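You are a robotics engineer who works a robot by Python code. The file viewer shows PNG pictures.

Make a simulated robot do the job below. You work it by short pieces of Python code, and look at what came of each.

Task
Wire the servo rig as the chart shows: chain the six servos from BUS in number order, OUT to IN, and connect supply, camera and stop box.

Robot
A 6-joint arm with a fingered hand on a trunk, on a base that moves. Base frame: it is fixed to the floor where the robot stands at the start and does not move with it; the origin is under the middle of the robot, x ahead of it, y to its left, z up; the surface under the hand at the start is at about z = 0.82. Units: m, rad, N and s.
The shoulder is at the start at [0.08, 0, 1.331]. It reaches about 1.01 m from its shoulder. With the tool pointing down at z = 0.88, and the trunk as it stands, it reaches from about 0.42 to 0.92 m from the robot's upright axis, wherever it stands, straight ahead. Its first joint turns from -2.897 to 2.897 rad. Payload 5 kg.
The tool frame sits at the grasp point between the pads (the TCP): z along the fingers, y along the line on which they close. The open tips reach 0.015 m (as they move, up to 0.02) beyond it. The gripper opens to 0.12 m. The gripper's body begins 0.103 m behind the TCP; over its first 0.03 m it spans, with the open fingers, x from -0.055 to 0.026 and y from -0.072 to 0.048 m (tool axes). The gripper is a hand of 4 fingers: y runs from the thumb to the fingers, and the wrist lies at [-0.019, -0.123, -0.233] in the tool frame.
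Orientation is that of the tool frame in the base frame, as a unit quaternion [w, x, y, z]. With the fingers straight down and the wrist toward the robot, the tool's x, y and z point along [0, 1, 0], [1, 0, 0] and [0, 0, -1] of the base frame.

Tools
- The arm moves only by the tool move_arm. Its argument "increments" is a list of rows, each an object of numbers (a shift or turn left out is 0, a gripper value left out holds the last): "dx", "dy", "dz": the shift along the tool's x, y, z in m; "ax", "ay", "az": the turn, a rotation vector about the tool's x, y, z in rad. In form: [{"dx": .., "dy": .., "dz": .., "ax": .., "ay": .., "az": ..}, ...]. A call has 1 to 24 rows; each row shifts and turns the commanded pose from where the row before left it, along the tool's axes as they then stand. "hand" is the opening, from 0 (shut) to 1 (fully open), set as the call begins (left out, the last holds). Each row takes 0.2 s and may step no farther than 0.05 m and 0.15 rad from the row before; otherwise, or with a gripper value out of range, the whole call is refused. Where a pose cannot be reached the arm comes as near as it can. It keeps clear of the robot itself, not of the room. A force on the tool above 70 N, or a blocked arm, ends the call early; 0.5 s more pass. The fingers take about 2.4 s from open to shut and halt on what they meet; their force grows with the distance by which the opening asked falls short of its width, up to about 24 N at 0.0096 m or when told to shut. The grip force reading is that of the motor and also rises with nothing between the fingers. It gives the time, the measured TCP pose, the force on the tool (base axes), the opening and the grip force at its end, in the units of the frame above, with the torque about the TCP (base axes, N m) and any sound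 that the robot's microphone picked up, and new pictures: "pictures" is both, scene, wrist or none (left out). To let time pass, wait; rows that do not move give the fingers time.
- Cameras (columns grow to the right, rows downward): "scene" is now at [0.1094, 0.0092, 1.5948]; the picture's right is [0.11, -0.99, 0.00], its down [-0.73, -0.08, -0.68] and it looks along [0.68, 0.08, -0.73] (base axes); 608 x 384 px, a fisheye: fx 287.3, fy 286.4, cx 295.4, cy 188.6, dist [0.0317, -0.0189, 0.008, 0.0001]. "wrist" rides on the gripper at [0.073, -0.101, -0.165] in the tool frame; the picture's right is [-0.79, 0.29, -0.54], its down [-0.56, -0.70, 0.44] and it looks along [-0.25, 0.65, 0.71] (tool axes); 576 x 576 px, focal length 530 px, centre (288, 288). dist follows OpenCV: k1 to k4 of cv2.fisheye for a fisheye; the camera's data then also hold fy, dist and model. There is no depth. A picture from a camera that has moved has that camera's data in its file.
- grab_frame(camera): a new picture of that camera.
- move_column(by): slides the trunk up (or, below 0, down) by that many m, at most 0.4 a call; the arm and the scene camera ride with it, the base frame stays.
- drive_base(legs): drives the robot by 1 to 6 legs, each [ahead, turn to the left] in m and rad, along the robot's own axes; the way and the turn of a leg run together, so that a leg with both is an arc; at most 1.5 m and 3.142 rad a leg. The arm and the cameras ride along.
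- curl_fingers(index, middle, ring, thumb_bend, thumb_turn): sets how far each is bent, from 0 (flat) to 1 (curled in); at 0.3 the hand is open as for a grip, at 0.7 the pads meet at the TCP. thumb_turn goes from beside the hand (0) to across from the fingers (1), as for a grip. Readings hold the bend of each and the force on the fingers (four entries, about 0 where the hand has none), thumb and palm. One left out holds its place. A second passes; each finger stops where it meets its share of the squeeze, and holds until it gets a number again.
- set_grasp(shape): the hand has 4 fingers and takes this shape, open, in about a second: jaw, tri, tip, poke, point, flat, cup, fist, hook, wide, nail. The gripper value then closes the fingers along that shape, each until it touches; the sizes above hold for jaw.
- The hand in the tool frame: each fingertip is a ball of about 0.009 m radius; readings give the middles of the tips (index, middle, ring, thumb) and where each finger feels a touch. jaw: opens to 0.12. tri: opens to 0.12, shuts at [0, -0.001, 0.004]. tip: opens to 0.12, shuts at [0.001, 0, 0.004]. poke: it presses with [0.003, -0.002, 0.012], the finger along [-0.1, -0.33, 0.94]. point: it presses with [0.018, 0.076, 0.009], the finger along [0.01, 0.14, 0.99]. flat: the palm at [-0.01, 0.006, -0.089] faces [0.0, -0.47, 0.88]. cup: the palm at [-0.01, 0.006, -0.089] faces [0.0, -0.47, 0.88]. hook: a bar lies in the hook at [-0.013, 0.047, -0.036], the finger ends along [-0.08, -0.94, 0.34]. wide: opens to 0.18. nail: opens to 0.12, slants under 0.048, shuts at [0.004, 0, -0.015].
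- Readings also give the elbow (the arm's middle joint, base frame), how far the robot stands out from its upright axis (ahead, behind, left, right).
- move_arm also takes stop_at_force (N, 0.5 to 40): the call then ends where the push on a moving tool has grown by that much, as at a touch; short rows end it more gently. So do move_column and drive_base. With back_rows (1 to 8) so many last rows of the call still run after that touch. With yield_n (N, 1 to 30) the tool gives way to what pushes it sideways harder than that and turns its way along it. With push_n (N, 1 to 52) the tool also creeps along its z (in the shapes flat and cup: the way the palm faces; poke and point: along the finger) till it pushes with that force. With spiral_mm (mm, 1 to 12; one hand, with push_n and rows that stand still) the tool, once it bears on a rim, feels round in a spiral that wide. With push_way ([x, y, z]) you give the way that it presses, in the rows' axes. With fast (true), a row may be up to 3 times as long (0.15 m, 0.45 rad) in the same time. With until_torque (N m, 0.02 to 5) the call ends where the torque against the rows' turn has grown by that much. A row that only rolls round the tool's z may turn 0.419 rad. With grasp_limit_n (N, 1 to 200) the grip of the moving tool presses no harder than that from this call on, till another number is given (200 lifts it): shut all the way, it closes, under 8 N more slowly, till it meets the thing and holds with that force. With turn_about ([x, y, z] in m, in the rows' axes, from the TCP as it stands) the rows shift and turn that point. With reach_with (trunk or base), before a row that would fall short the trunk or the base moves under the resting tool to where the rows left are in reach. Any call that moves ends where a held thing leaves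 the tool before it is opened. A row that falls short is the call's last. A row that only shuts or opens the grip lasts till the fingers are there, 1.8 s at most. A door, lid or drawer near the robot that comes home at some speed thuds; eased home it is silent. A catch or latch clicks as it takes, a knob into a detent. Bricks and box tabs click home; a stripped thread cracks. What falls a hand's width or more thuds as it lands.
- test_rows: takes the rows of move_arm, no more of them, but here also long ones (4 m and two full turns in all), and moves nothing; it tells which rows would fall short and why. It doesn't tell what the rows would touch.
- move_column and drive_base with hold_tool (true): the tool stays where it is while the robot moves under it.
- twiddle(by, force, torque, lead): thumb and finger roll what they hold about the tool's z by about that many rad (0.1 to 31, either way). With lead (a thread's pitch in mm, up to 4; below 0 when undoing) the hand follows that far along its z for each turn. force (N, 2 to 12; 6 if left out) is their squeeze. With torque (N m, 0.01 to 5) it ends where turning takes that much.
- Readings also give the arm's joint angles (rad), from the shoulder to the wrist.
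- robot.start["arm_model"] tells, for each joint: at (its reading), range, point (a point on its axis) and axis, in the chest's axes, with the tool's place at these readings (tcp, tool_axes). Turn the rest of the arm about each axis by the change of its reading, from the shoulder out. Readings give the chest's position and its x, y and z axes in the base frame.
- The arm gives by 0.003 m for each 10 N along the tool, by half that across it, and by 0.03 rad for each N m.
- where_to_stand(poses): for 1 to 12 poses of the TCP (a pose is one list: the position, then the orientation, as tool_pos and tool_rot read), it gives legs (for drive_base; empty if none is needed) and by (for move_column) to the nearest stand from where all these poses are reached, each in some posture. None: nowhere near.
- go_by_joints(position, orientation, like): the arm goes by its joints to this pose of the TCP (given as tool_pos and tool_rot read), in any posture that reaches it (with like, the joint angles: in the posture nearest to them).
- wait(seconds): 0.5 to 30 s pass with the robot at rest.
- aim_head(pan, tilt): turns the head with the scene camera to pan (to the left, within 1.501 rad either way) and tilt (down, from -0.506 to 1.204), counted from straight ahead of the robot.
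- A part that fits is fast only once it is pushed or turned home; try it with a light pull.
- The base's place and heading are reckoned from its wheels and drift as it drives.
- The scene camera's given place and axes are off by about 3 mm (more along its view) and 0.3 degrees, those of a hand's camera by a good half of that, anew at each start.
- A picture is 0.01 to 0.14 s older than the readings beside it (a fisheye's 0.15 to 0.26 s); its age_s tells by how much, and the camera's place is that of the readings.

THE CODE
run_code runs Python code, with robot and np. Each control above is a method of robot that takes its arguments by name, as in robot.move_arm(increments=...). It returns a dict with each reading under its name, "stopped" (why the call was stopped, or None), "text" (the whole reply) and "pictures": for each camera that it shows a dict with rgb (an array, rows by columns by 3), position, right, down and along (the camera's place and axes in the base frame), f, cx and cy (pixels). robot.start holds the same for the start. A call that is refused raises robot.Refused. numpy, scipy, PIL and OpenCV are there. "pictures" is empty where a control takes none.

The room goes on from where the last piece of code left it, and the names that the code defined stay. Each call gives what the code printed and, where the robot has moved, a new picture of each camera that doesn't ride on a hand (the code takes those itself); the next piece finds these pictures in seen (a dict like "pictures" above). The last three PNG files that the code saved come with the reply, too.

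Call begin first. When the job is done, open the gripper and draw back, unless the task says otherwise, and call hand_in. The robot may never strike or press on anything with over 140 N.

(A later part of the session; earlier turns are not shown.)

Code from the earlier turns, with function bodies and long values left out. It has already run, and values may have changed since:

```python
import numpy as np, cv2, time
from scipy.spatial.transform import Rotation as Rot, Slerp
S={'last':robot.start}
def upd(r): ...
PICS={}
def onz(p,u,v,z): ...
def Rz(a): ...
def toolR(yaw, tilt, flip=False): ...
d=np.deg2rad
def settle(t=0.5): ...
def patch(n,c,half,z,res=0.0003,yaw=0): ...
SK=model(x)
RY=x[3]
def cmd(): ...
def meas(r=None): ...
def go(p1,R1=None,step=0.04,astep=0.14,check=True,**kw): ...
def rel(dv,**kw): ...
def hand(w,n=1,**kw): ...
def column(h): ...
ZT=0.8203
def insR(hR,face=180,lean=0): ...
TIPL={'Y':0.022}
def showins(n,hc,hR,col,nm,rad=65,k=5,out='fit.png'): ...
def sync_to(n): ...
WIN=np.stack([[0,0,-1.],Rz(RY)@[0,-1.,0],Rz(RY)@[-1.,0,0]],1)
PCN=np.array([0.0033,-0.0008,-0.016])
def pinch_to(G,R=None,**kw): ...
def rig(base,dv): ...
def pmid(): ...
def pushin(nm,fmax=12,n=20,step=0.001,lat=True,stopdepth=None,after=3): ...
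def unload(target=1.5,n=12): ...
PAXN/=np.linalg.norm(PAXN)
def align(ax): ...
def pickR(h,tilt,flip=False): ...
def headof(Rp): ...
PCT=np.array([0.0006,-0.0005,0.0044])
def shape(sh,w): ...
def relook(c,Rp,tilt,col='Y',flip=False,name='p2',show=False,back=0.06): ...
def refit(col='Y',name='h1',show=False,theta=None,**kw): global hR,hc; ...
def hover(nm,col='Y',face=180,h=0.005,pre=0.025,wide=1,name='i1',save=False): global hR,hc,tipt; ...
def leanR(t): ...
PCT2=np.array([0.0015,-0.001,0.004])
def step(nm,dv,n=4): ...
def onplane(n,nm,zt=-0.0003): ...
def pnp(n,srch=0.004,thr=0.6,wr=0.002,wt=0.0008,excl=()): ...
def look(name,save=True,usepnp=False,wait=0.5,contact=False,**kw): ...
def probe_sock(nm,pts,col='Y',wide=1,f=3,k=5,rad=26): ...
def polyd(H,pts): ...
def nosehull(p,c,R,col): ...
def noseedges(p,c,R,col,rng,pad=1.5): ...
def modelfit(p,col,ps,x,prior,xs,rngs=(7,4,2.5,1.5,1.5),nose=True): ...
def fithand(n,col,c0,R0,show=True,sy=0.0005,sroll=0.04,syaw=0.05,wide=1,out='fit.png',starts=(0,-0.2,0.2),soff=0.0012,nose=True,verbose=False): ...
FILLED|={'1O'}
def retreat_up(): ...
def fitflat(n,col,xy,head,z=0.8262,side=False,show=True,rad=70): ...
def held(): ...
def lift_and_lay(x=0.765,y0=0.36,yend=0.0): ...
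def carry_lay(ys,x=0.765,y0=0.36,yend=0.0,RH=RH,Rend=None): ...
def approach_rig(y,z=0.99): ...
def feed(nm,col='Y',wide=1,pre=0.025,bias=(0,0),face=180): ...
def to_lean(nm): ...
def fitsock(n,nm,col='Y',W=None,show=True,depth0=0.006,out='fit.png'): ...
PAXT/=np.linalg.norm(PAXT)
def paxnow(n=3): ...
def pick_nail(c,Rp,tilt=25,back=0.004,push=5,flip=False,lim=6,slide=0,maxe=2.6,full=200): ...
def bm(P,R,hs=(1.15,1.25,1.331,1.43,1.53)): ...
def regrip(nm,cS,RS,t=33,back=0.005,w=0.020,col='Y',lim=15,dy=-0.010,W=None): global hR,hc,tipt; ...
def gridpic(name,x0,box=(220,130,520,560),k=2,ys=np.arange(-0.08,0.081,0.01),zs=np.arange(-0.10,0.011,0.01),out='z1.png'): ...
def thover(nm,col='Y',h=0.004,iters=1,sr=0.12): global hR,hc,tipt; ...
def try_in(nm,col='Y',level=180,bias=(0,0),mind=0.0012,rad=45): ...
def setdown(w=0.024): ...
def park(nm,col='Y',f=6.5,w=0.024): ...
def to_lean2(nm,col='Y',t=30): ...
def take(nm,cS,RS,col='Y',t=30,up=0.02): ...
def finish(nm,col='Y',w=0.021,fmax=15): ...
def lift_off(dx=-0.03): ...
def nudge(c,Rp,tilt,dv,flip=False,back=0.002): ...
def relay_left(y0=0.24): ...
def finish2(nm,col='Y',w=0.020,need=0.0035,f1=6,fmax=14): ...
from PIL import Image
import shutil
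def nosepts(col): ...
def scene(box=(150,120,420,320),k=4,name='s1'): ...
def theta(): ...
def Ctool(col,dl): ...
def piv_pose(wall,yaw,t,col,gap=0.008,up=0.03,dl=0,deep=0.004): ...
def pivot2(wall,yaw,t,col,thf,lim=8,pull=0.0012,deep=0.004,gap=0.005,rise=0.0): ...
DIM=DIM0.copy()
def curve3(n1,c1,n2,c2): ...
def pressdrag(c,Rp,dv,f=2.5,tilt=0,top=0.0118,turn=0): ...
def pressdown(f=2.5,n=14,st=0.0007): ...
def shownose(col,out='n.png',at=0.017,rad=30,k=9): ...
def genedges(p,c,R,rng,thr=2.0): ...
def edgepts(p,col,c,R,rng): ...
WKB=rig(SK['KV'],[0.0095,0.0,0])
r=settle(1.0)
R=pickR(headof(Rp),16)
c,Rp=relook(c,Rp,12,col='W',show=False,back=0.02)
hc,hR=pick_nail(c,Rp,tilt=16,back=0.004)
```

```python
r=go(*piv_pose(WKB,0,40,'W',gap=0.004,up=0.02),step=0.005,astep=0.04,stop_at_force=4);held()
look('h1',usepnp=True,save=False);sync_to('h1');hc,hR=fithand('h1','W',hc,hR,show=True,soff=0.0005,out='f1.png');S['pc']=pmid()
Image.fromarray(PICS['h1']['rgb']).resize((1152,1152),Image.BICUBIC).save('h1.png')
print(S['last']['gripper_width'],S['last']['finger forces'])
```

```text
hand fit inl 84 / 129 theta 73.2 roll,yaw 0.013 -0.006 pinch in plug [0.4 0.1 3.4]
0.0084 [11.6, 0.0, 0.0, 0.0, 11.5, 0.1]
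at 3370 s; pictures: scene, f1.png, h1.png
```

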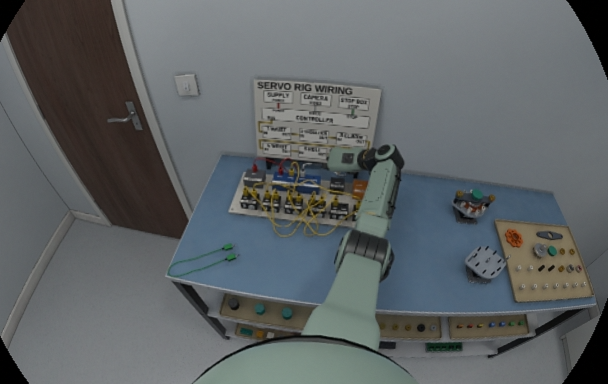

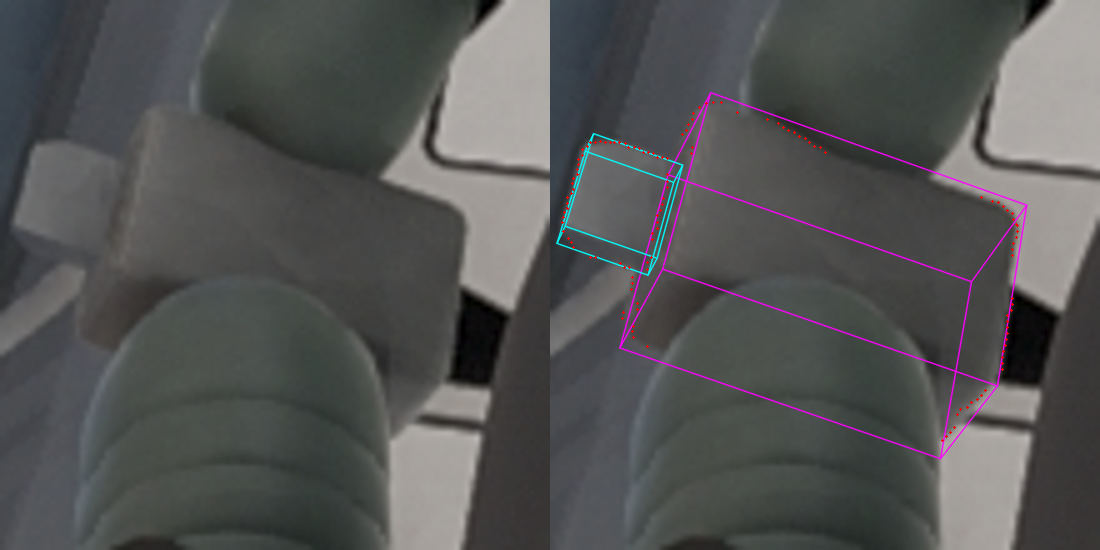

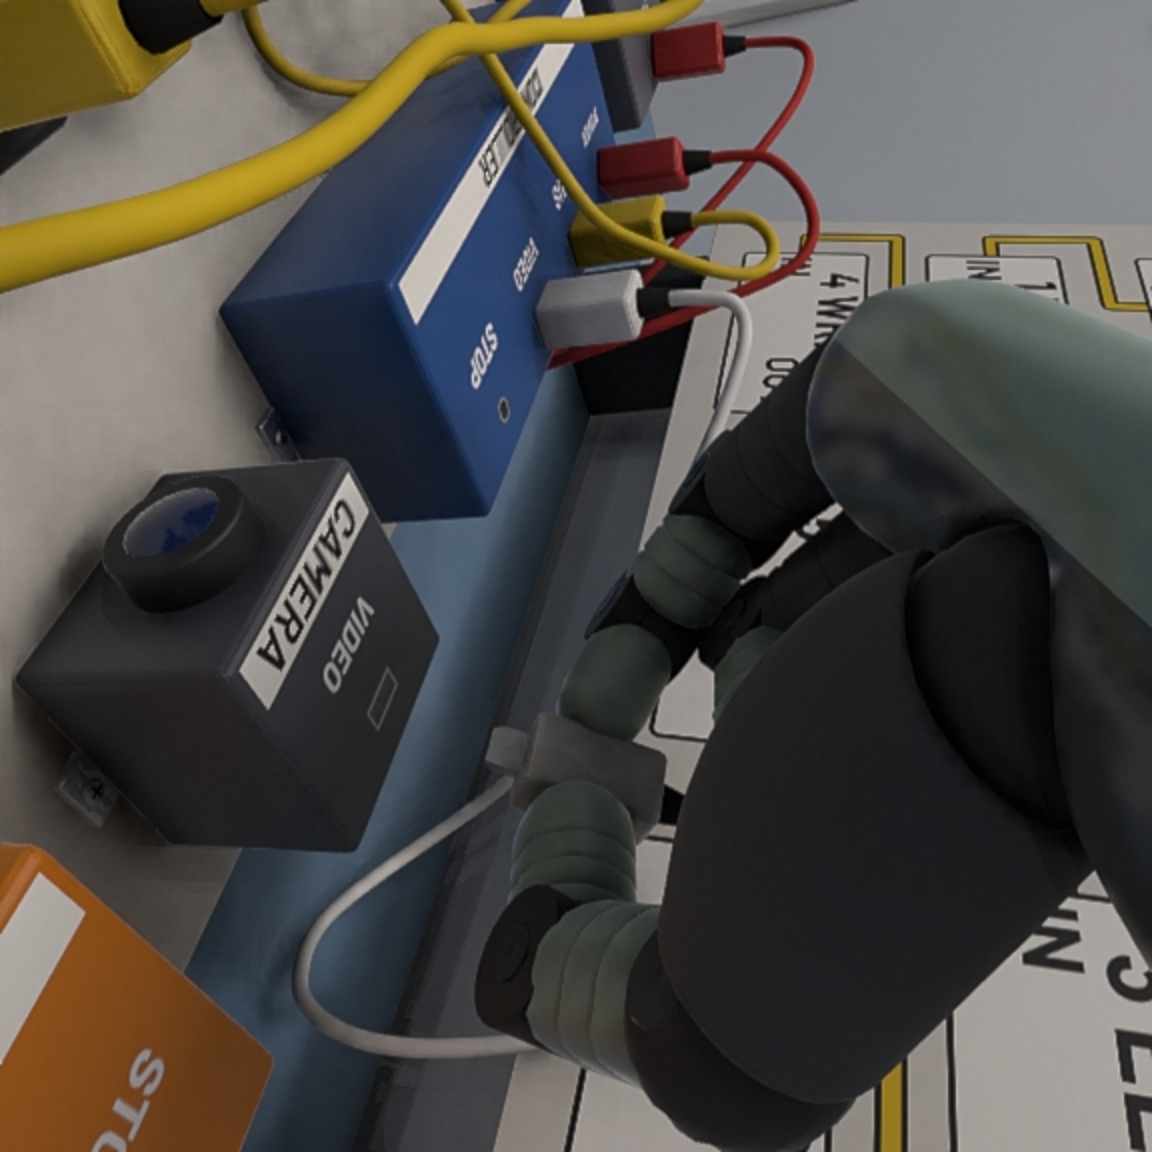

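```python
ok=pivot2(WKB,0,40,'W',42,pull=0.001,deep=0.003,gap=0.004,lim=7)
r=S['last'];print(ok,r['gripper_width'],r['finger forces'],r['touch'])
shutil.copy('fit.png','f1.png')
```

```text
-4:[ 1.3  0.1 -0.2] -9:[ 1.  -0.1 -0.4] -13:[ 1.6  0.  -0.1] -18:[ 1.4 -0.1  0.2] -22:[ 1.5  0.4 -0. ] -27:[1.8 0.2 0. ] -31:[ 1.7 -0.1  0.1] [4.5, 0.0, 0.1, 0.0, 4.3, 0.1]
hand fit inl 70 / 95 theta 39.4 roll,yaw 0.007 -0.019 pinch in plug [1.5 0.3 3.3]
True 0.0079 [11.1, 0.1, 0.0, 0.0, 11.0, 0.0] [[0.0033, 0.0057, -0.0117], None, None, [0.0008, -0.0103, -0.014]]
at 3385 s; pictures: scene, fit.png, f1.png
```

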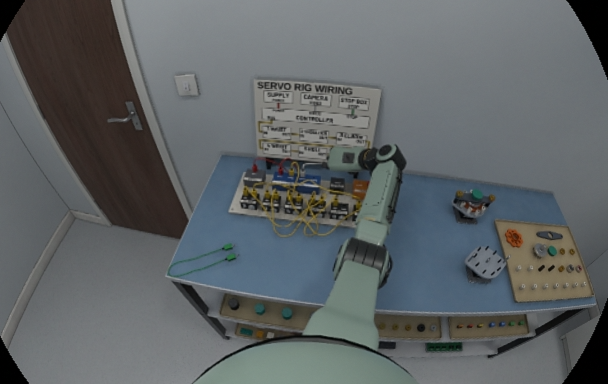

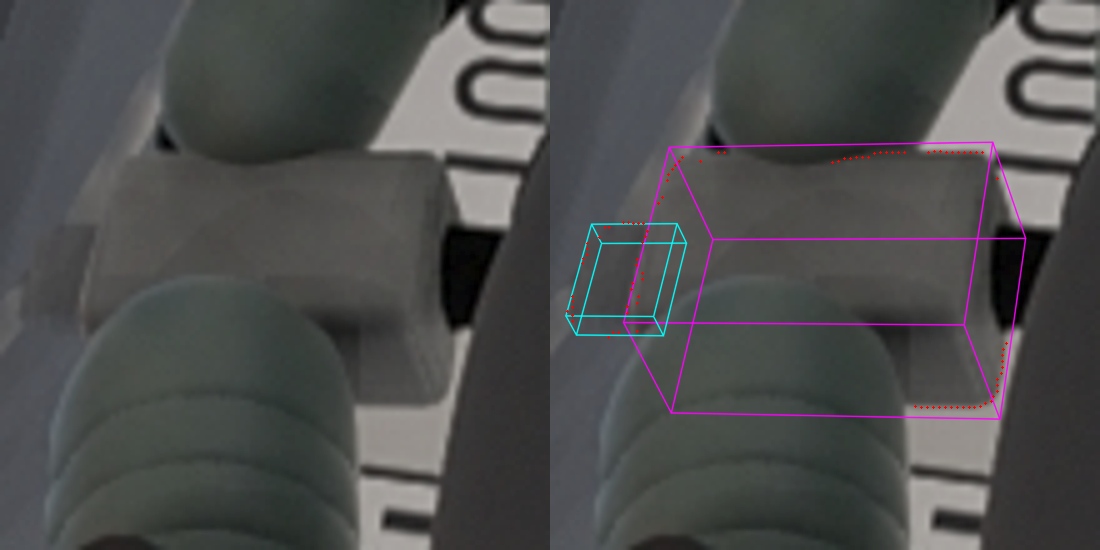

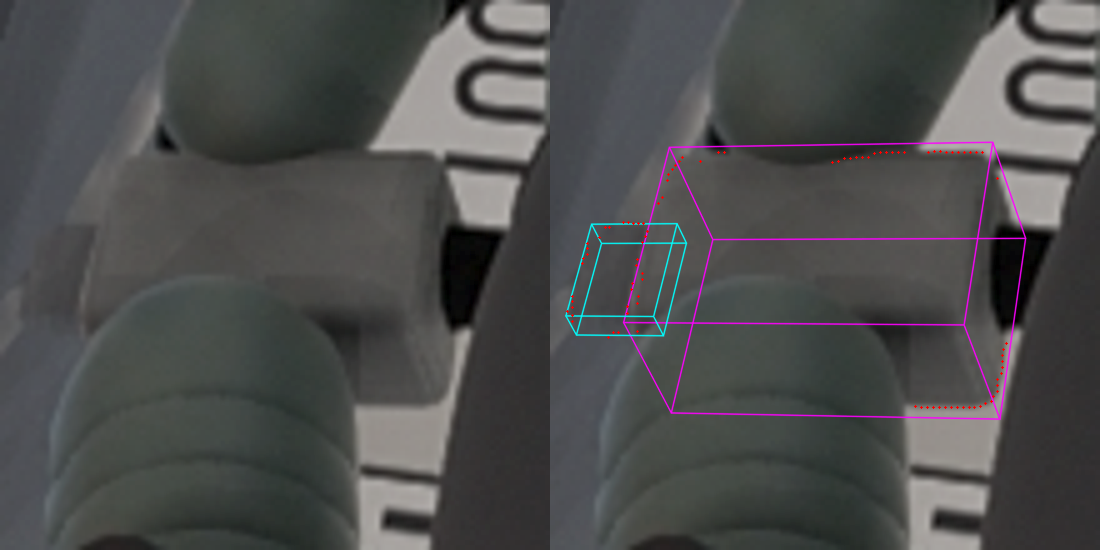

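```python
tipt=hc+hR[:,0]*TIPL['W'];Ri=insR(hR,180);hc0,hR0=hc.copy(),hR.copy()
r=go(SK['KV']+[0,0,0.02]-Ri@tipt,Ri,step=0.004,astep=0.03,stop_at_force=3);held()
hover('KV','W',face=180,h=0.003,pre=0.012)
print(np.round((hc+hR[:,0]*TIPL['W']-hc0-hR0[:,0]*TIPL['W'])*1e3,2))
fithand('i1','W',hc,hR,show=True);shownose('W')
```

```text
hand fit inl 74 / 129 theta 39.6 roll,yaw 0.04 -0.026 pinch in plug [1.6 0.1 3. ]
tip-socket (rig frame, mm) [-0.79  0.24  3.05] axis [-0.01  -0.007 -1.   ] wide [-0.034 -0.999  0.007]
[ 0.38 -0.36 -0.59]
hand fit inl 74 / 128 theta 39.8 roll,yaw 0.042 -0.027 pinch in plug [1.7 0.  2.9]
at 3388 s; pictures: scene, z1.png, fit.png, n.png
```

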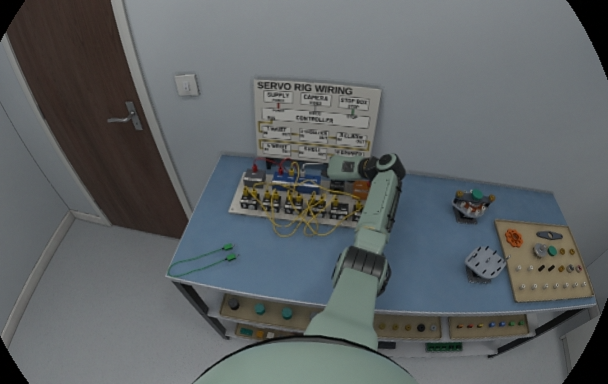

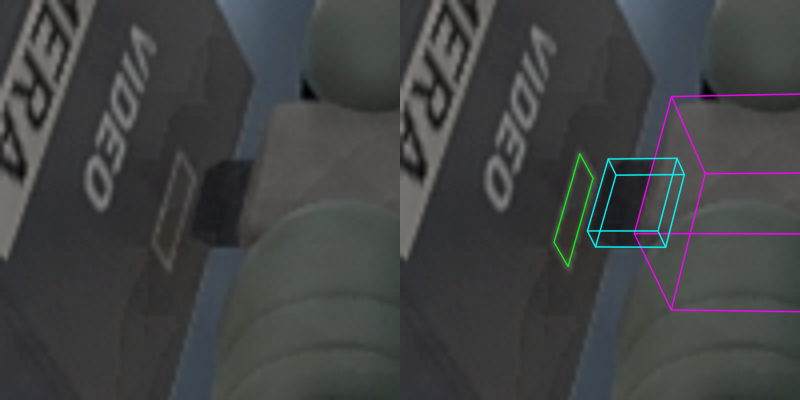

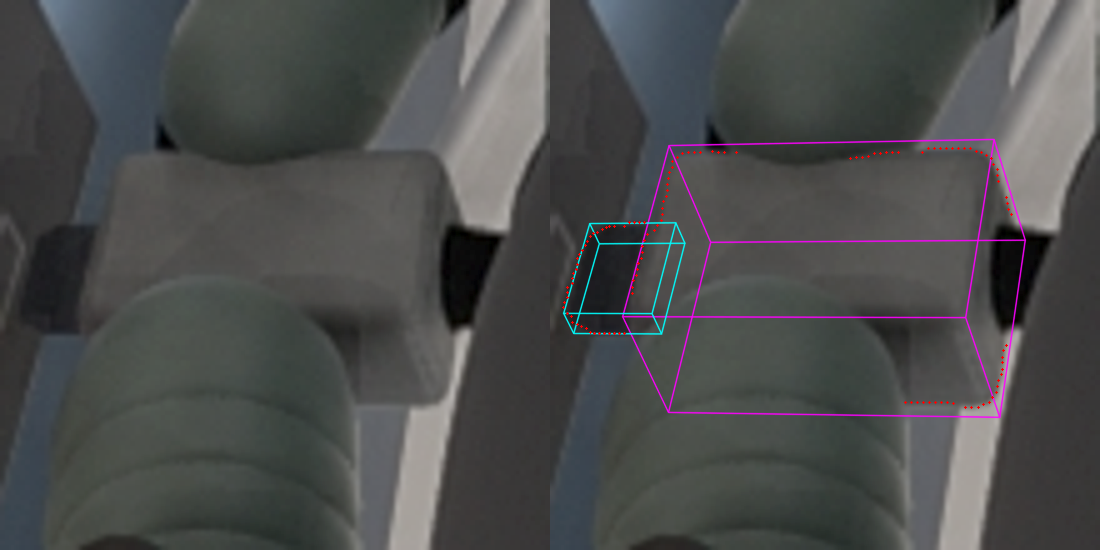

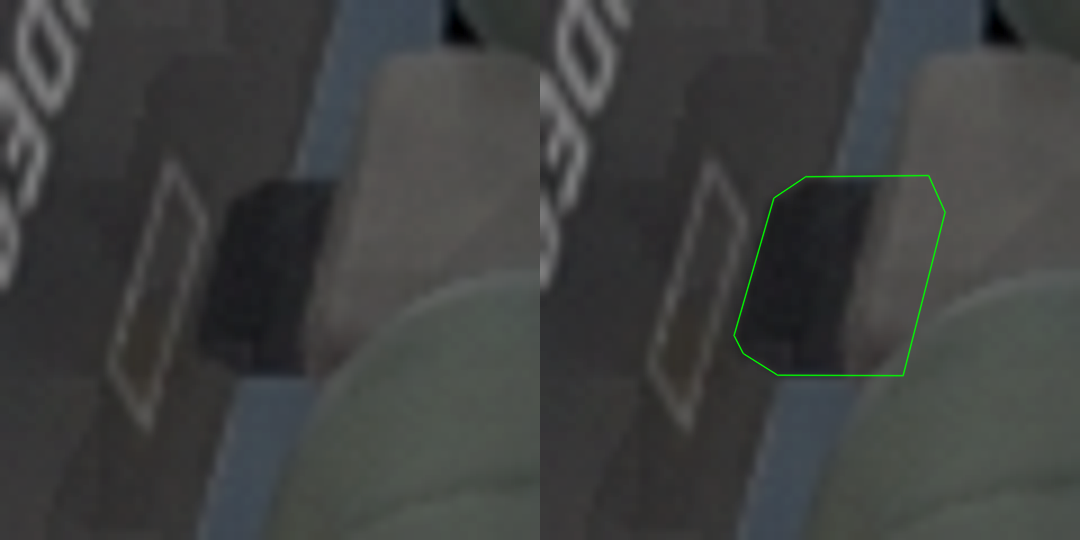

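```python
hc=(hc+hc0)/2;hR=Rot.from_matrix(np.array([hR,hR0])).mean().as_matrix()
ok=try_in('KV','W',level=180,rad=35);print(ok)
```

```text
t 3391.9 pos [1.0143, -0.062, 0.8812] F [-0.1, 0.1, 1.3] M [-0.02, 0.0, -0.01] w 0.0078 ff [16.4, 0.1, 0.1, 0.0, 15.9, 0.0] stopped stopped in row 12: the force on the tool changed by as much as was asked; the commanded pose now lies on the row's line, as far along as the tool got
tip [ 0.1 -2.3 -0.5] F [-0.1, 0.1, 1.3] None ff [16.4, 0.1, 0.1, 0.0, 15.9, 0.0] w 0.0078 stop True
tip-socket (rig frame, mm) [ 0.2  -1.73 -0.42] axis [ 0.007 -0.002 -1.   ] wide [ 0.006 -1.     0.001]
[-0.38, 0.22, 1.25]
False
at 3392 s; pictures: scene, z1.png
```

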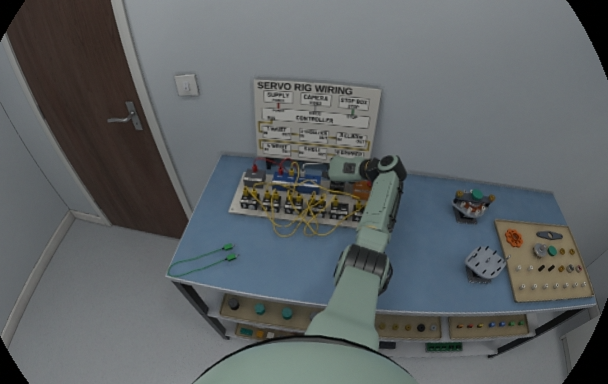

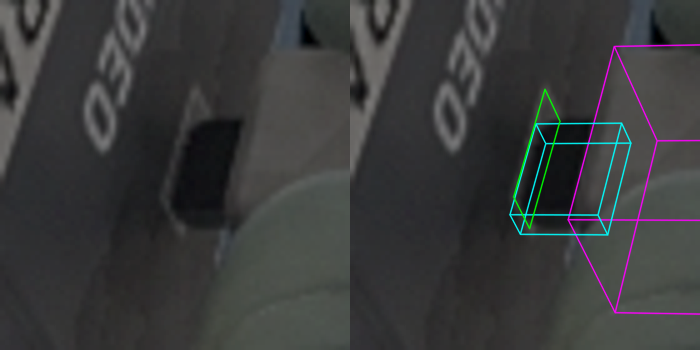

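```python
sync_to('i2')
def nudge_in(nm,col,dv,up=0.002,depth=0.005,rad=35,excl=None):
    rel([0,0,up],step=0.001,free=False);rel(Rz(RY)@np.array([dv[0],dv[1],0]),step=0.0005,free=False)
    look('i2',usepnp=True,contact=True,save=False,excl=(nm,));e=showins('i2',hc,hR,col,nm,rad=rad,k=5,out='z0.png')
    r=rel([0,0,-up-depth],step=0.0005,stop_at_force=3,free=False)
    look('i2',usepnp=True,contact=True,save=False,excl=(nm,));e=showins('i2',hc,hR,col,nm,rad=rad,k=5,out='z1.png');print(S['last']['mean force'])
    return e
e=nudge_in('KV','W',[-0.0002,0.0016])
```

```text
tip-socket (rig frame, mm) [0.22 0.45 0.97] axis [ 0.006 -0.001 -1.   ] wide [ 0.007 -1.     0.001]
t 3396.5 pos [1.0146, -0.0591, 0.8804] F [-0.9, 0.7, 0.2] M [0.02, 0.02, -0.04] w 0.0074 ff [16.3, 0.0, 0.0, 0.0, 15.9, 0.0] stopped stopped in row 6: the force on the tool changed by as much as was asked; the commanded pose now lies on the row's line, as far along as the tool got
tip-socket (rig frame, mm) [-0.01  0.39 -0.64] axis [ 0.006 -0.001 -1.   ] wide [ 0.007 -1.     0.001]
[-0.4, 0.6, 0.43]
at 3397 s; pictures: scene, z0.png, z1.png
```

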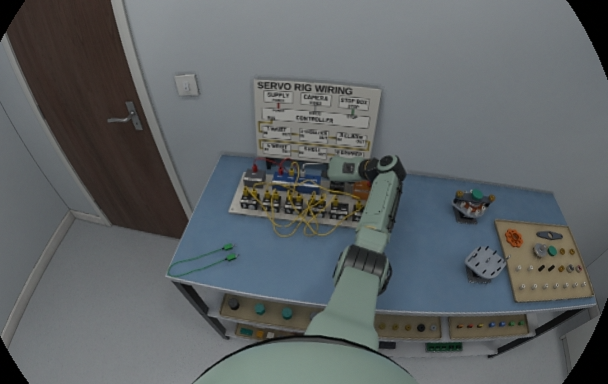

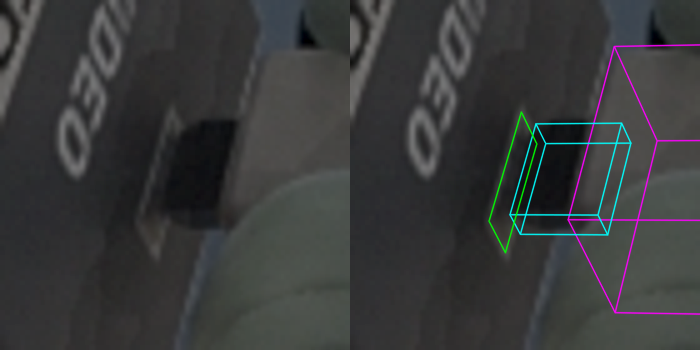

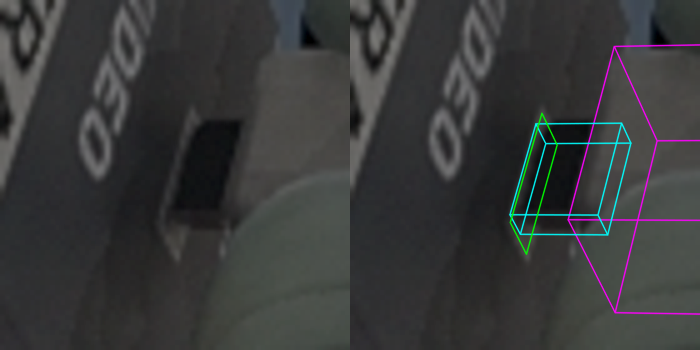

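```python
pushin('KV',fmax=3.5,n=5)
look('i2',usepnp=True,contact=True,save=False,excl=('KV',));e=showins('i2',hc,hR,'W','KV',rad=35,k=6,out='z1.png')
```

```text
-1.3:(-0.8 1.8 2.0) | -1.4:(-0.4 1.0 2.1) | -1.6:(-1.4 0.2 3.7)
ff [23.7, 0.1, 0.0, 0.0, 23.3, 0.0] stopped None snap False
tip-socket (rig frame, mm) [-0.16 -0.23 -1.48] axis [ 0.007 -0.001 -1.   ] wide [ 0.006 -1.     0.001]
at 3401 s; pictures: scene, z1.png
```

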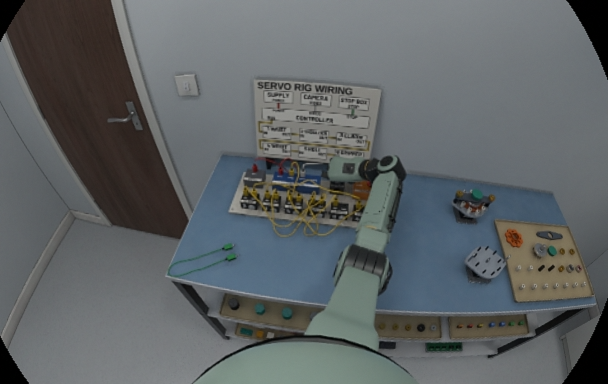

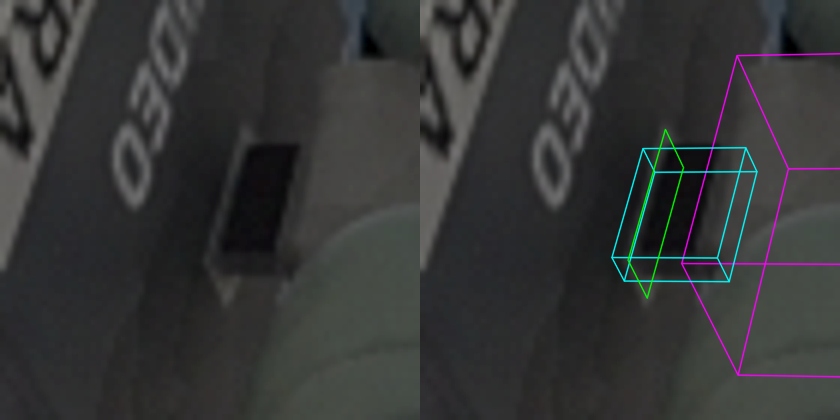

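```python
ok=pushin('KV',fmax=11,n=14,after=2);print(S['last']['touch'])
look('p1',usepnp=True,contact=True,save=False,excl=('KV',));c,R,dep=fitsock('p1','KV','W')
```

```text
-2.4:(-0.5 0.9 5.0) | -2.2:(-0.2 0.6 5.9) | -2.6:(-1.5 0.1 7.0) | -2.6:(-1.2 0.0 7.1) | -4.6:(0.2 0.6 8.3) | -6.6:(-1.5 -0.7 7.6)heard: snap | -6.3:(0.0 -1.6 7.5) | -6.3:(0.1 0.6 8.3)
ff [24.2, 0.0, 0.0, 0.0, 24.1, 0.0] stopped None snap True
[[0.0017, 0.006, -0.0095], None, None, [-0.0003, -0.0096, -0.011]]
in socket KV depth mm 6.3 axis [-0.008 -0.034 -0.999] inl 36 50
at 3408 s; pictures: scene, fit.png
```

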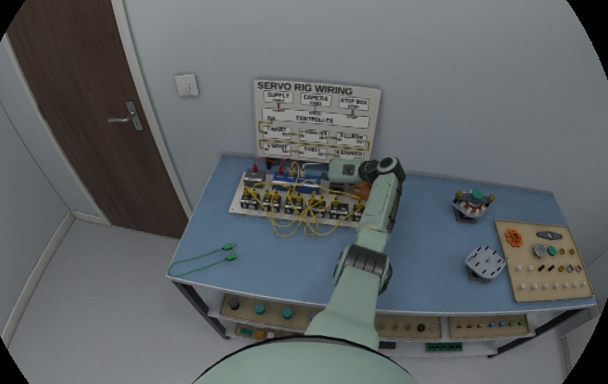

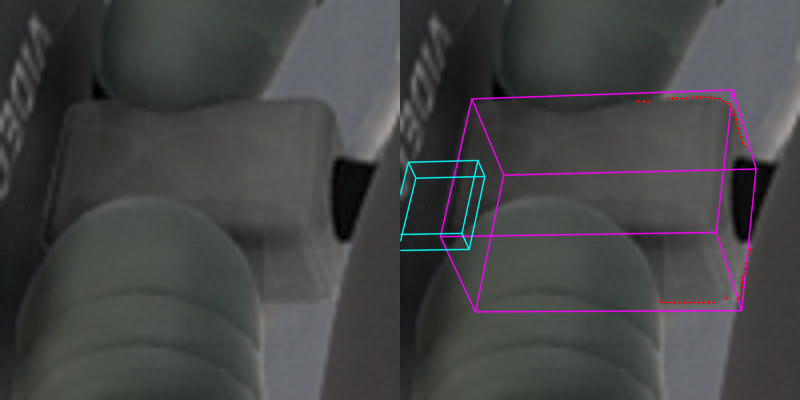

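```python
FILLED.add('KV');unload();hand(0.024,4)
R=cmd()[1]
r=rel(-0.012*R[:,2]+[0,0,0.006],step=0.003,stop_at_force=3)
r=rel(-0.02*R[:,2]+[0,0,0.02],step=0.005,stop_at_force=3)
look('r1',usepnp=True,save=False);sync_to('r1');fitsock('r1','KV','W',depth0=0.007,out='f1.png')
r=rel([-0.03,0,0.06],step=0.008,stop_at_force=3)
S['pc']=PCN.copy()
pinch_to(rig(SK['KV'],[-0.03,0.0,0.14]),leanR(15),step=0.015,astep=0.08)
look('g1',usepnp=True);sync_to('g1');cS,RS,dep=fitsock('g1','KV','W',depth0=0.006)
Image.fromarray(PICS['g1']['rgb']).resize((1152,1152),Image.BICUBIC).save('g1.png')
```

```text
t 3409.3 pos [1.0143, -0.0597, 0.8754] F [-0.4, -0.5, 4.1] M [0.02, 0.03, -0.01] w 0.0074 ff [23.5, 0.0, 0.0, 0.1, 24.2, 0.1] stopped None
in socket KV depth mm 5.4 axis [-0.059  0.011 -0.998] inl 79 141
in socket KV depth mm 6.2 axis [-0.103  0.027 -0.994] inl 95 104
at 3426 s; pictures: scene, f1.png, fit.png, g1.png
```

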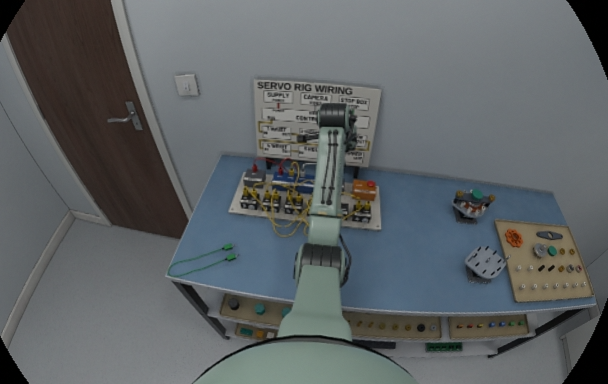

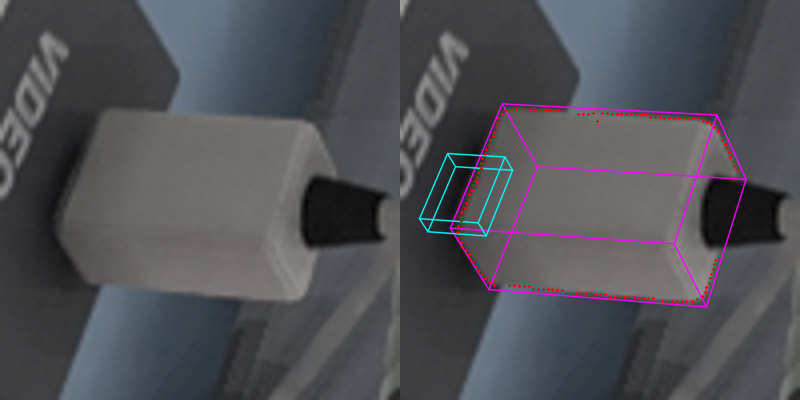

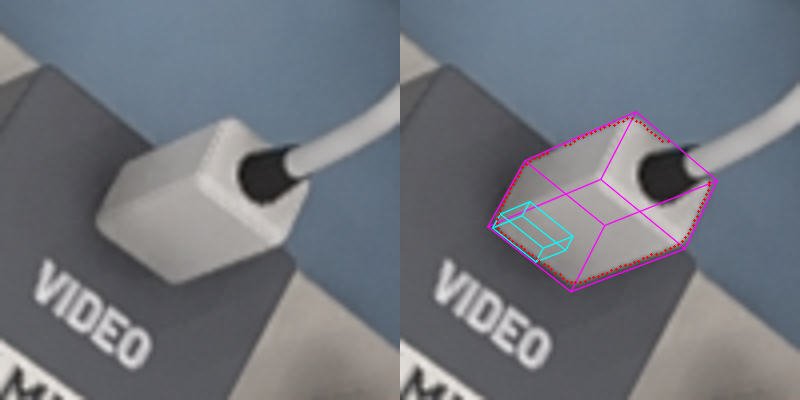

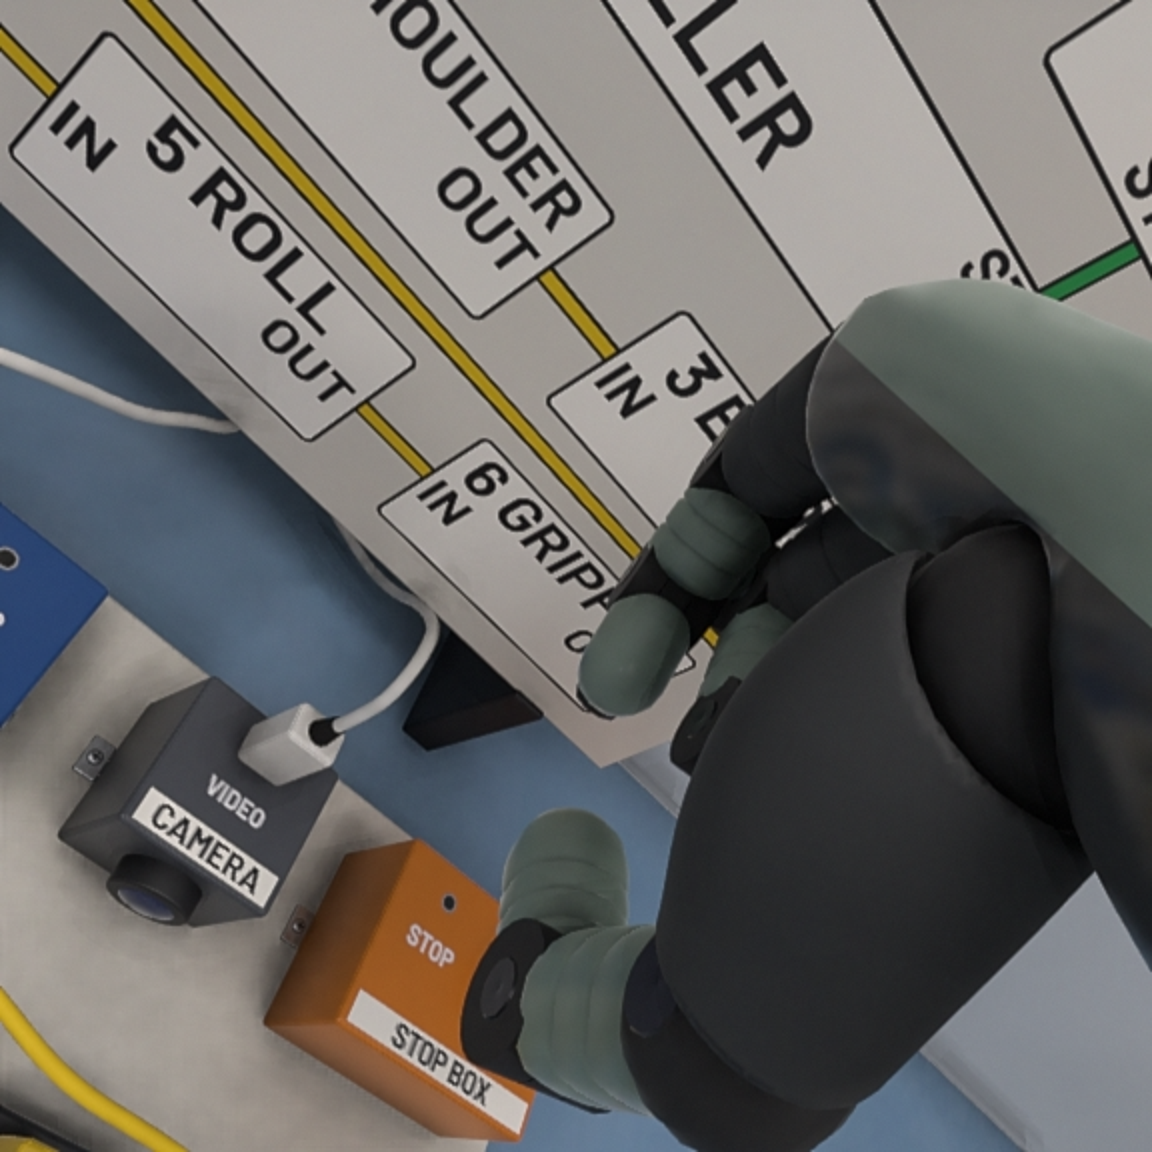

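```python
R=toolR(RY,d(38),True)@align(PAXN);G=SK['KV']+np.array([-0.0005,0,DIM[0]+0.001+0.005])
pinch_to(G+[-0.04,0,0.10],R,step=0.012,astep=0.08)
r=pinch_to(G+[-0.02,0,0.026],R,step=0.006,stop_at_force=3)
look('g2',usepnp=True,save=False);sync_to('g2');c,Rp,dep=fitsock('g2','KV','W',depth0=0.006,out='f1.png')
r=pinch_to(G,R,step=0.003,stop_at_force=3);print(r['stopped'])
look('g2',usepnp=True,save=False);sync_to('g2');c,Rp,dep=fitsock('g2','KV','W',depth0=0.006,out='f2.png')
r=pinch_to(G,R)
r=upd(robot.move_arm(increments=[{}]*8,hand=0,grasp_limit_n=200));print(r['finger forces'],r['contact_force'],r['gripper_width'])
P,R=cmd();hc=R.T@(c-P);hR=R.T@WIN;tipt=hc+hR[:,0]*TIPL['W']
pushin('KV',fmax=10,n=14,after=3)
look('p1',usepnp=True,contact=True,save=False);fitsock('p1','KV','W')
```

```text
in socket KV depth mm 5.4 axis [-0.044  0.018 -0.999] inl 81 113
None
in socket KV depth mm 5.3 axis [-0.084  0.021 -0.996] inl 70 84
[21.7, 0.0, 0.1, 0.0, 20.8, 0.0] [-1.3, 0.9, 2.4] 0.0087
-6.2:(-1.0 0.7 2.3) | -5.2:(-0.1 0.8 3.8) | -5.3:(-0.1 0.6 7.0) | -5.3:(-0.0 2.4 7.2) | -5.4:(0.1 1.5 8.2) | -5.6:(-2.0 0.8 10.3)
ff [23.2, 0.0, 0.0, 0.0, 22.7, 0.1] stopped None snap False
in socket KV depth mm 5.6 axis [ 0.001  0.027 -1.   ] inl 36 52
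at 3446 s; pictures: scene, f1.png, f2.png, fit.png
```

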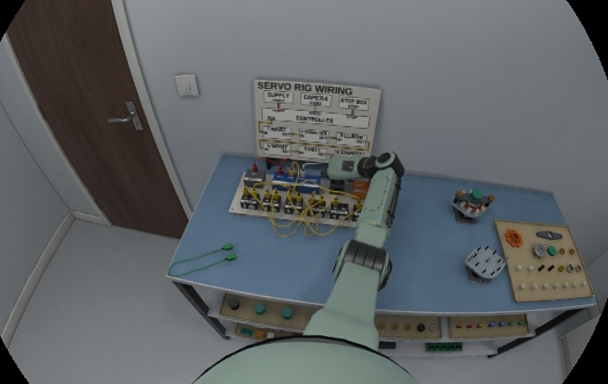

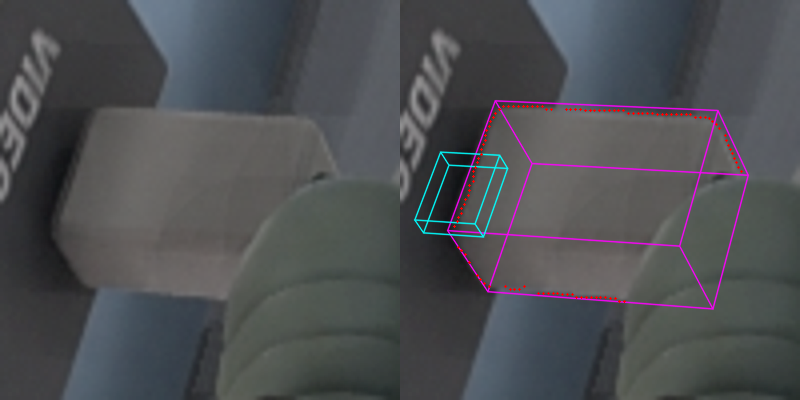

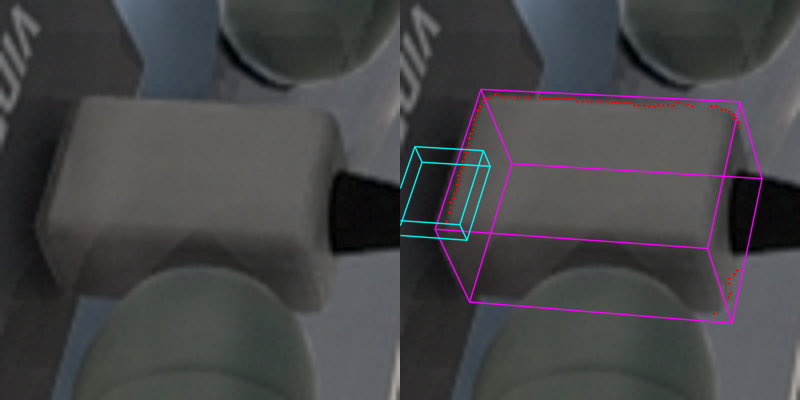

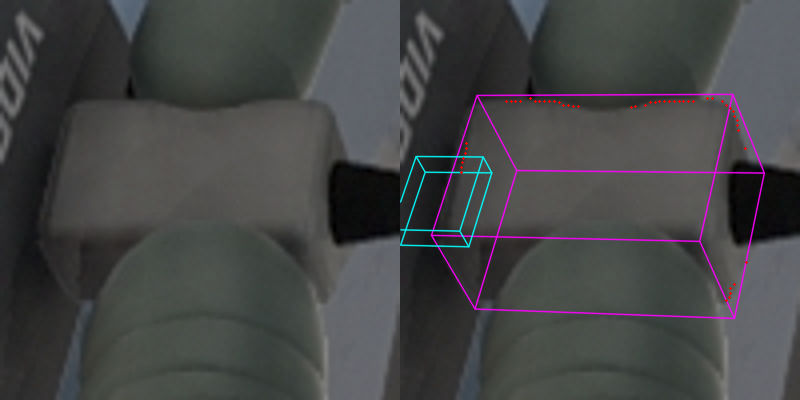

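```python
pushin('KV',fmax=12.5,n=5,after=3)
unload()
log=[]
for k in range(6):
    r=step('KV',[0,0,0.0008])
    if r['mean force'][2]<-2.5: break
pushin('KV',fmax=8,n=12,after=3)
unload();hand(0.024,4)
R=cmd()[1]
r=rel(-0.012*R[:,2]+[0,0,0.006],step=0.003,stop_at_force=3)
r=rel(-0.02*R[:,2]+[0,0,0.02],step=0.005,stop_at_force=3)
r=rel([-0.03,0,0.06],step=0.008,stop_at_force=3)
Rl=leanR(22)@align(PAXT)
go(rig(SK['KV'],[-0.02,0.01,0.14])-Rl@PCT2,Rl,step=0.015,astep=0.08)
r=go(rig(SK['KV'],[-0.008,0.005,0.09])-Rl@PCT2,Rl,step=0.008,stop_at_force=3)
look('g4',usepnp=True,save=False);sync_to('g4');cS,RS,dep=fitsock('g4','KV','W',depth0=0.006)
```

```text
-5.6:(-1.0 -0.3 11.5) | -8.2:(-0.8 0.8 12.4) | -8.5:(-1.2 1.0 14.6)
ff [24.2, 0.0, 0.0, 0.0, 23.3, 0.0] stopped None snap False
t 3449.9 pos [1.0184, -0.061, 0.8772] F [-0.6, -1.4, 10.3] M [0.01, 0.06, -0.06] w 0.0093 ff [22.8, 0.1, 0.0, 0.0, 23.8, 0.0] stopped None
t 3450.8 pos [1.0182, -0.0609, 0.8773] F [-0.2, -0.3, 6.4] M [0.0, 0.05, 0.01] w 0.0088 ff [21.7, 0.0, 0.0, 0.0, 22.9, 0.1] stopped None
[ 0.9 -0.3 -6.6] [-0.09, 0.37, -1.22] []
[ 1.  -0.3 -6.5] [-0.69, 0.27, -2.23] []
[ 1.5  0.  -5.7] [-1.61, 0.37, -4.37] []
-5.7:(-1.4 0.5 -3.5) | -5.7:(-0.6 -1.4 0.3) | -5.9:(-0.7 -1.0 2.8) | -5.9:(-0.4 -0.8 3.0) | -5.9:(-1.0 -0.1 4.6) | -6.0:(-0.5 0.1 6.2) | -6.1:(-1.4 0.0 7.1) | -6.2:(-0.8 -0.6 9.1)
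ff [23.2, 0.0, 0.0, 0.0, 23.3, 0.1] stopped None snap False
t 3463.7 pos [1.0189, -0.0609, 0.8795] F [0.6, 0.6, 4.7] M [0.02, -0.03, -0.04] w 0.0082 ff [22.4, 0.0, 0.1, 0.0, 22.4, 0.1] stopped None
pnp 2 0.11 [-0.4  0.1  0.2 -0.1 -0.7  0.5]
in socket KV depth mm 6.4 axis [-0.104 -0.034 -0.994] inl 105 118
at 3481 s; pictures: scene, fit.png
```

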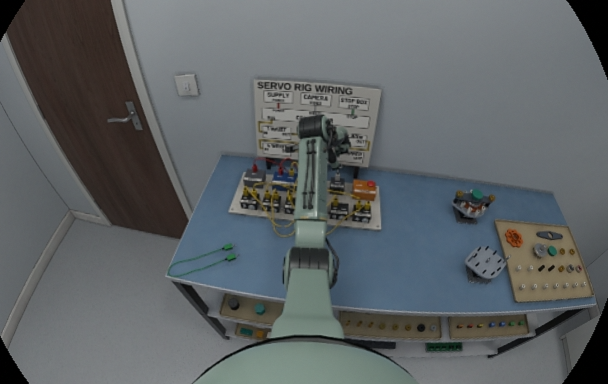

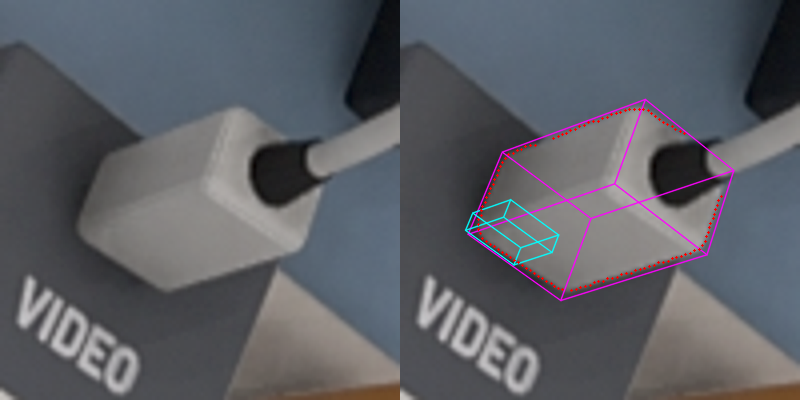

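```python
def findSS(n,X,srch=0.004,res=0.0002):
    half=round((0.006+srch)/res)*res;im,ok=patch(n,X,half,X[2],res,RY)
    if not ok.all(): return None
    f=im.astype(np.float32);w=np.clip((0.45-(f[...,0]-f[...,2])/(f[...,0]+10))/0.3,0,1)
    import scipy.ndimage as ndi
    lab,k=ndi.label(w>0.5);c=(im.shape[0]-1)/2
    if k==0: return None
    cm=ndi.center_of_mass(w>0.5,lab,range(1,k+1));i=int(np.argmin([np.hypot(a-c,b-c) for a,b in cm]));m=ndi.binary_dilation(lab==i+1,iterations=4)
    a,b=ndi.center_of_mass(w*m);W=X+Rz(RY)@np.array([-(a-c)*res,-(b-c)*res,0]);return W,np.sqrt((w*m).sum()/np.pi)*res
X0=rig(SK['KV'],[0,-0.078,0]);print(X0,SK['SS'])
for n in ['g1','g4','o1','o3','g3','p2']:
    try: o=findSS(n,X0);print(n,PICS[n]['npnp'],None if o is None else (np.round((o[0]-X0)*1e3,2),round(o[1]*1e3,2)))
    except Exception as e: print(n,e)
r=rel([-0.04,0,0.06],step=0.008,stop_at_force=3)
pinch_to([0.80,0.10,1.05],toolR(d(110),d(-5)),step=0.02,astep=0.08)
pinch_to([0.71,0.22,0.94],toolR(d(115),d(0)),step=0.02,astep=0.08)
look('a1',usepnp=True);sync_to('a1')
Image.fromarray(PICS['a1']['rgb']).resize((1152,1152),Image.BICUBIC).save('a1.png')
```

```text
[ 1.0029 -0.1404  0.8722] [ 1.0031 -0.1373  0.8722]
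g1 4 None
g4 2 None
o1 15 (array([-0.07, -0.12,  0.  ]), np.float32(2.33))
o3 13 None
g3 2 None
p2 9 None
pnp: none
at 3490 s; pictures: scene, a1.png
```

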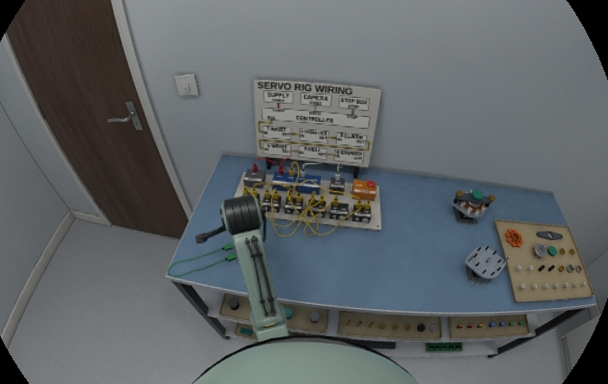

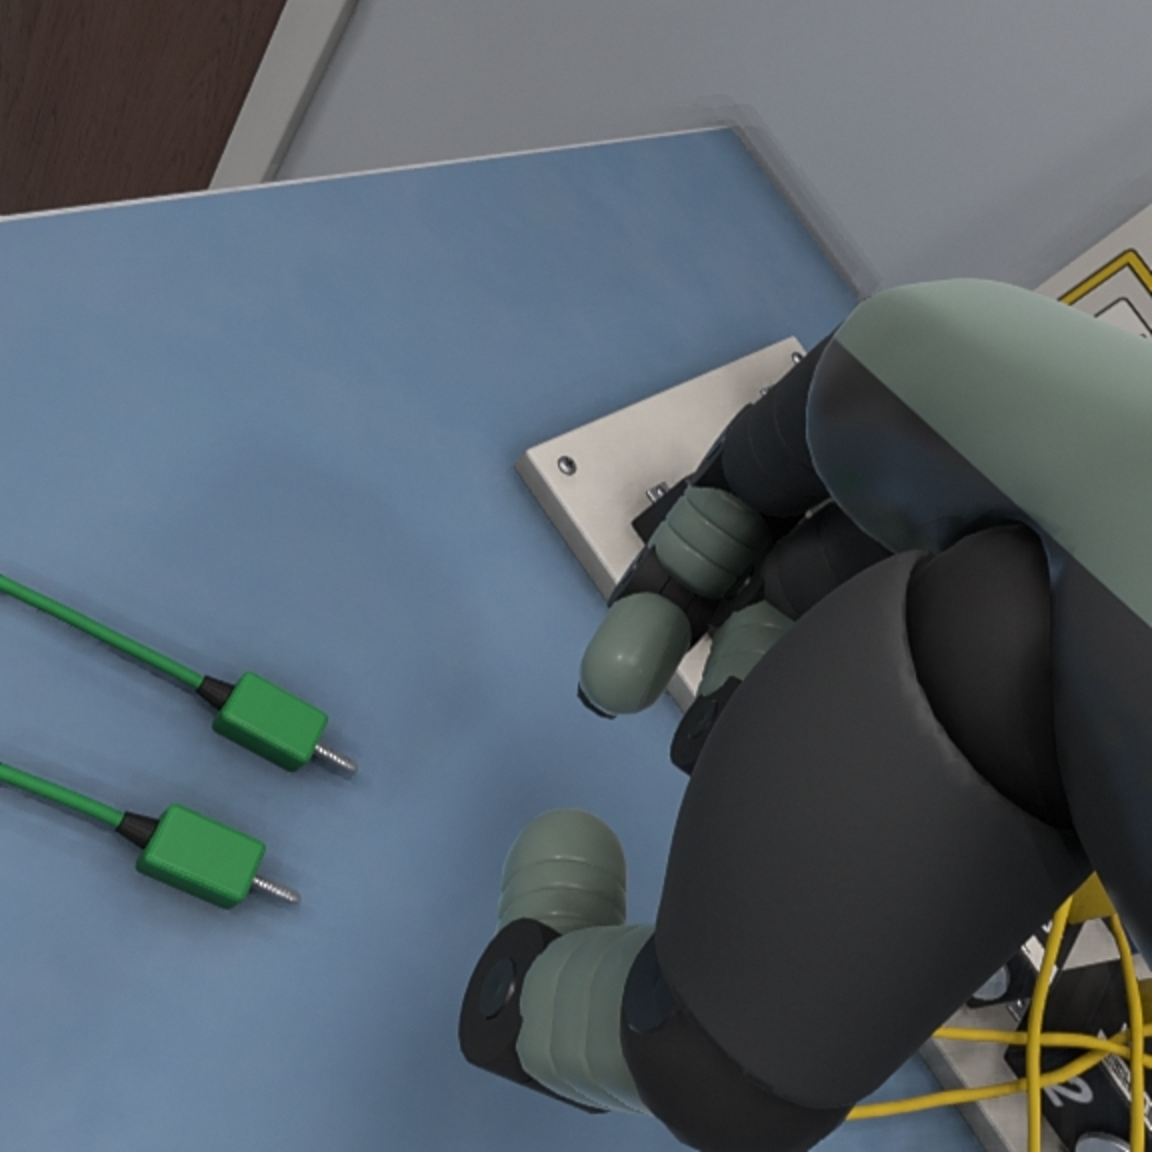

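```python
SK['SS']=np.array([1.0029,-0.1405,0.8722]);p=PICS['a1']
cG2,RG2,_=fitflat('a1','G',onz(p,200/2,855/2,0.8262),d(-65),rad=45,show=False)
cG1,RG1,_=fitflat('a1','G',onz(p,270/2,720/2,0.8262),d(-65),rad=45);shutil.copy('fit.png','f1.png')
h=headof(RG1);R=toolR(h,d(10),True);G=cG1.copy();G[2]=ZT+0.0118
for hh in (-65,-30,0,20): print(hh,bm(np.array([0.76,0.31,0.84]),toolR(d(hh),d(10),True)))
go(G+[0,0,0.08]-R@PCT,R,step=0.012,astep=0.06);shape('tip',0.021)
go(G+[0,0,0.02]-R@PCT,R,step=0.008,stop_at_force=3)
look('a3',usepnp=True,save=False);sync_to('a3')
r=go(G-R@PCT,R,step=0.002,stop_at_force=3);print(r['stopped'],r.get('touch'),meas()[0]+R@PCT-G)
r=upd(robot.move_arm(increments=[{}]*8,hand=0,grasp_limit_n=4));print(r['finger forces'],r['gripper_width'],r.get('touch'))
look('a4',usepnp=True,save=False)
Image.fromarray(PICS['a4']['rgb']).resize((1152,1152),Image.BICUBIC).save('a4.png')
```

```text
flat [0.6851 0.2522 0.8262] -59.7 inl 133 146
flat [0.7202 0.2713 0.8262] -62.2 inl 131 149
-65 [0.14 0.38 0.59 0.85 1.14]
-30 [0.15 0.39 0.6  0.87 1.15]
0 [0.06 0.26 0.44 0.67 0.93]
20 [-1.    0.14  0.29  0.51  0.69]
pnp: none
None None [-0.0006 -0.0017  0.0015]
[4.4, 0.0, 0.0, 0.0, 4.5, 0.1] 0.0108 [[0.0015, 0.008, 0.0046], None, None, [-0.0002, -0.0078, 0.0052]]
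pnp: none
at 3504 s; pictures: scene, fit.png, f1.png, a4.png
```

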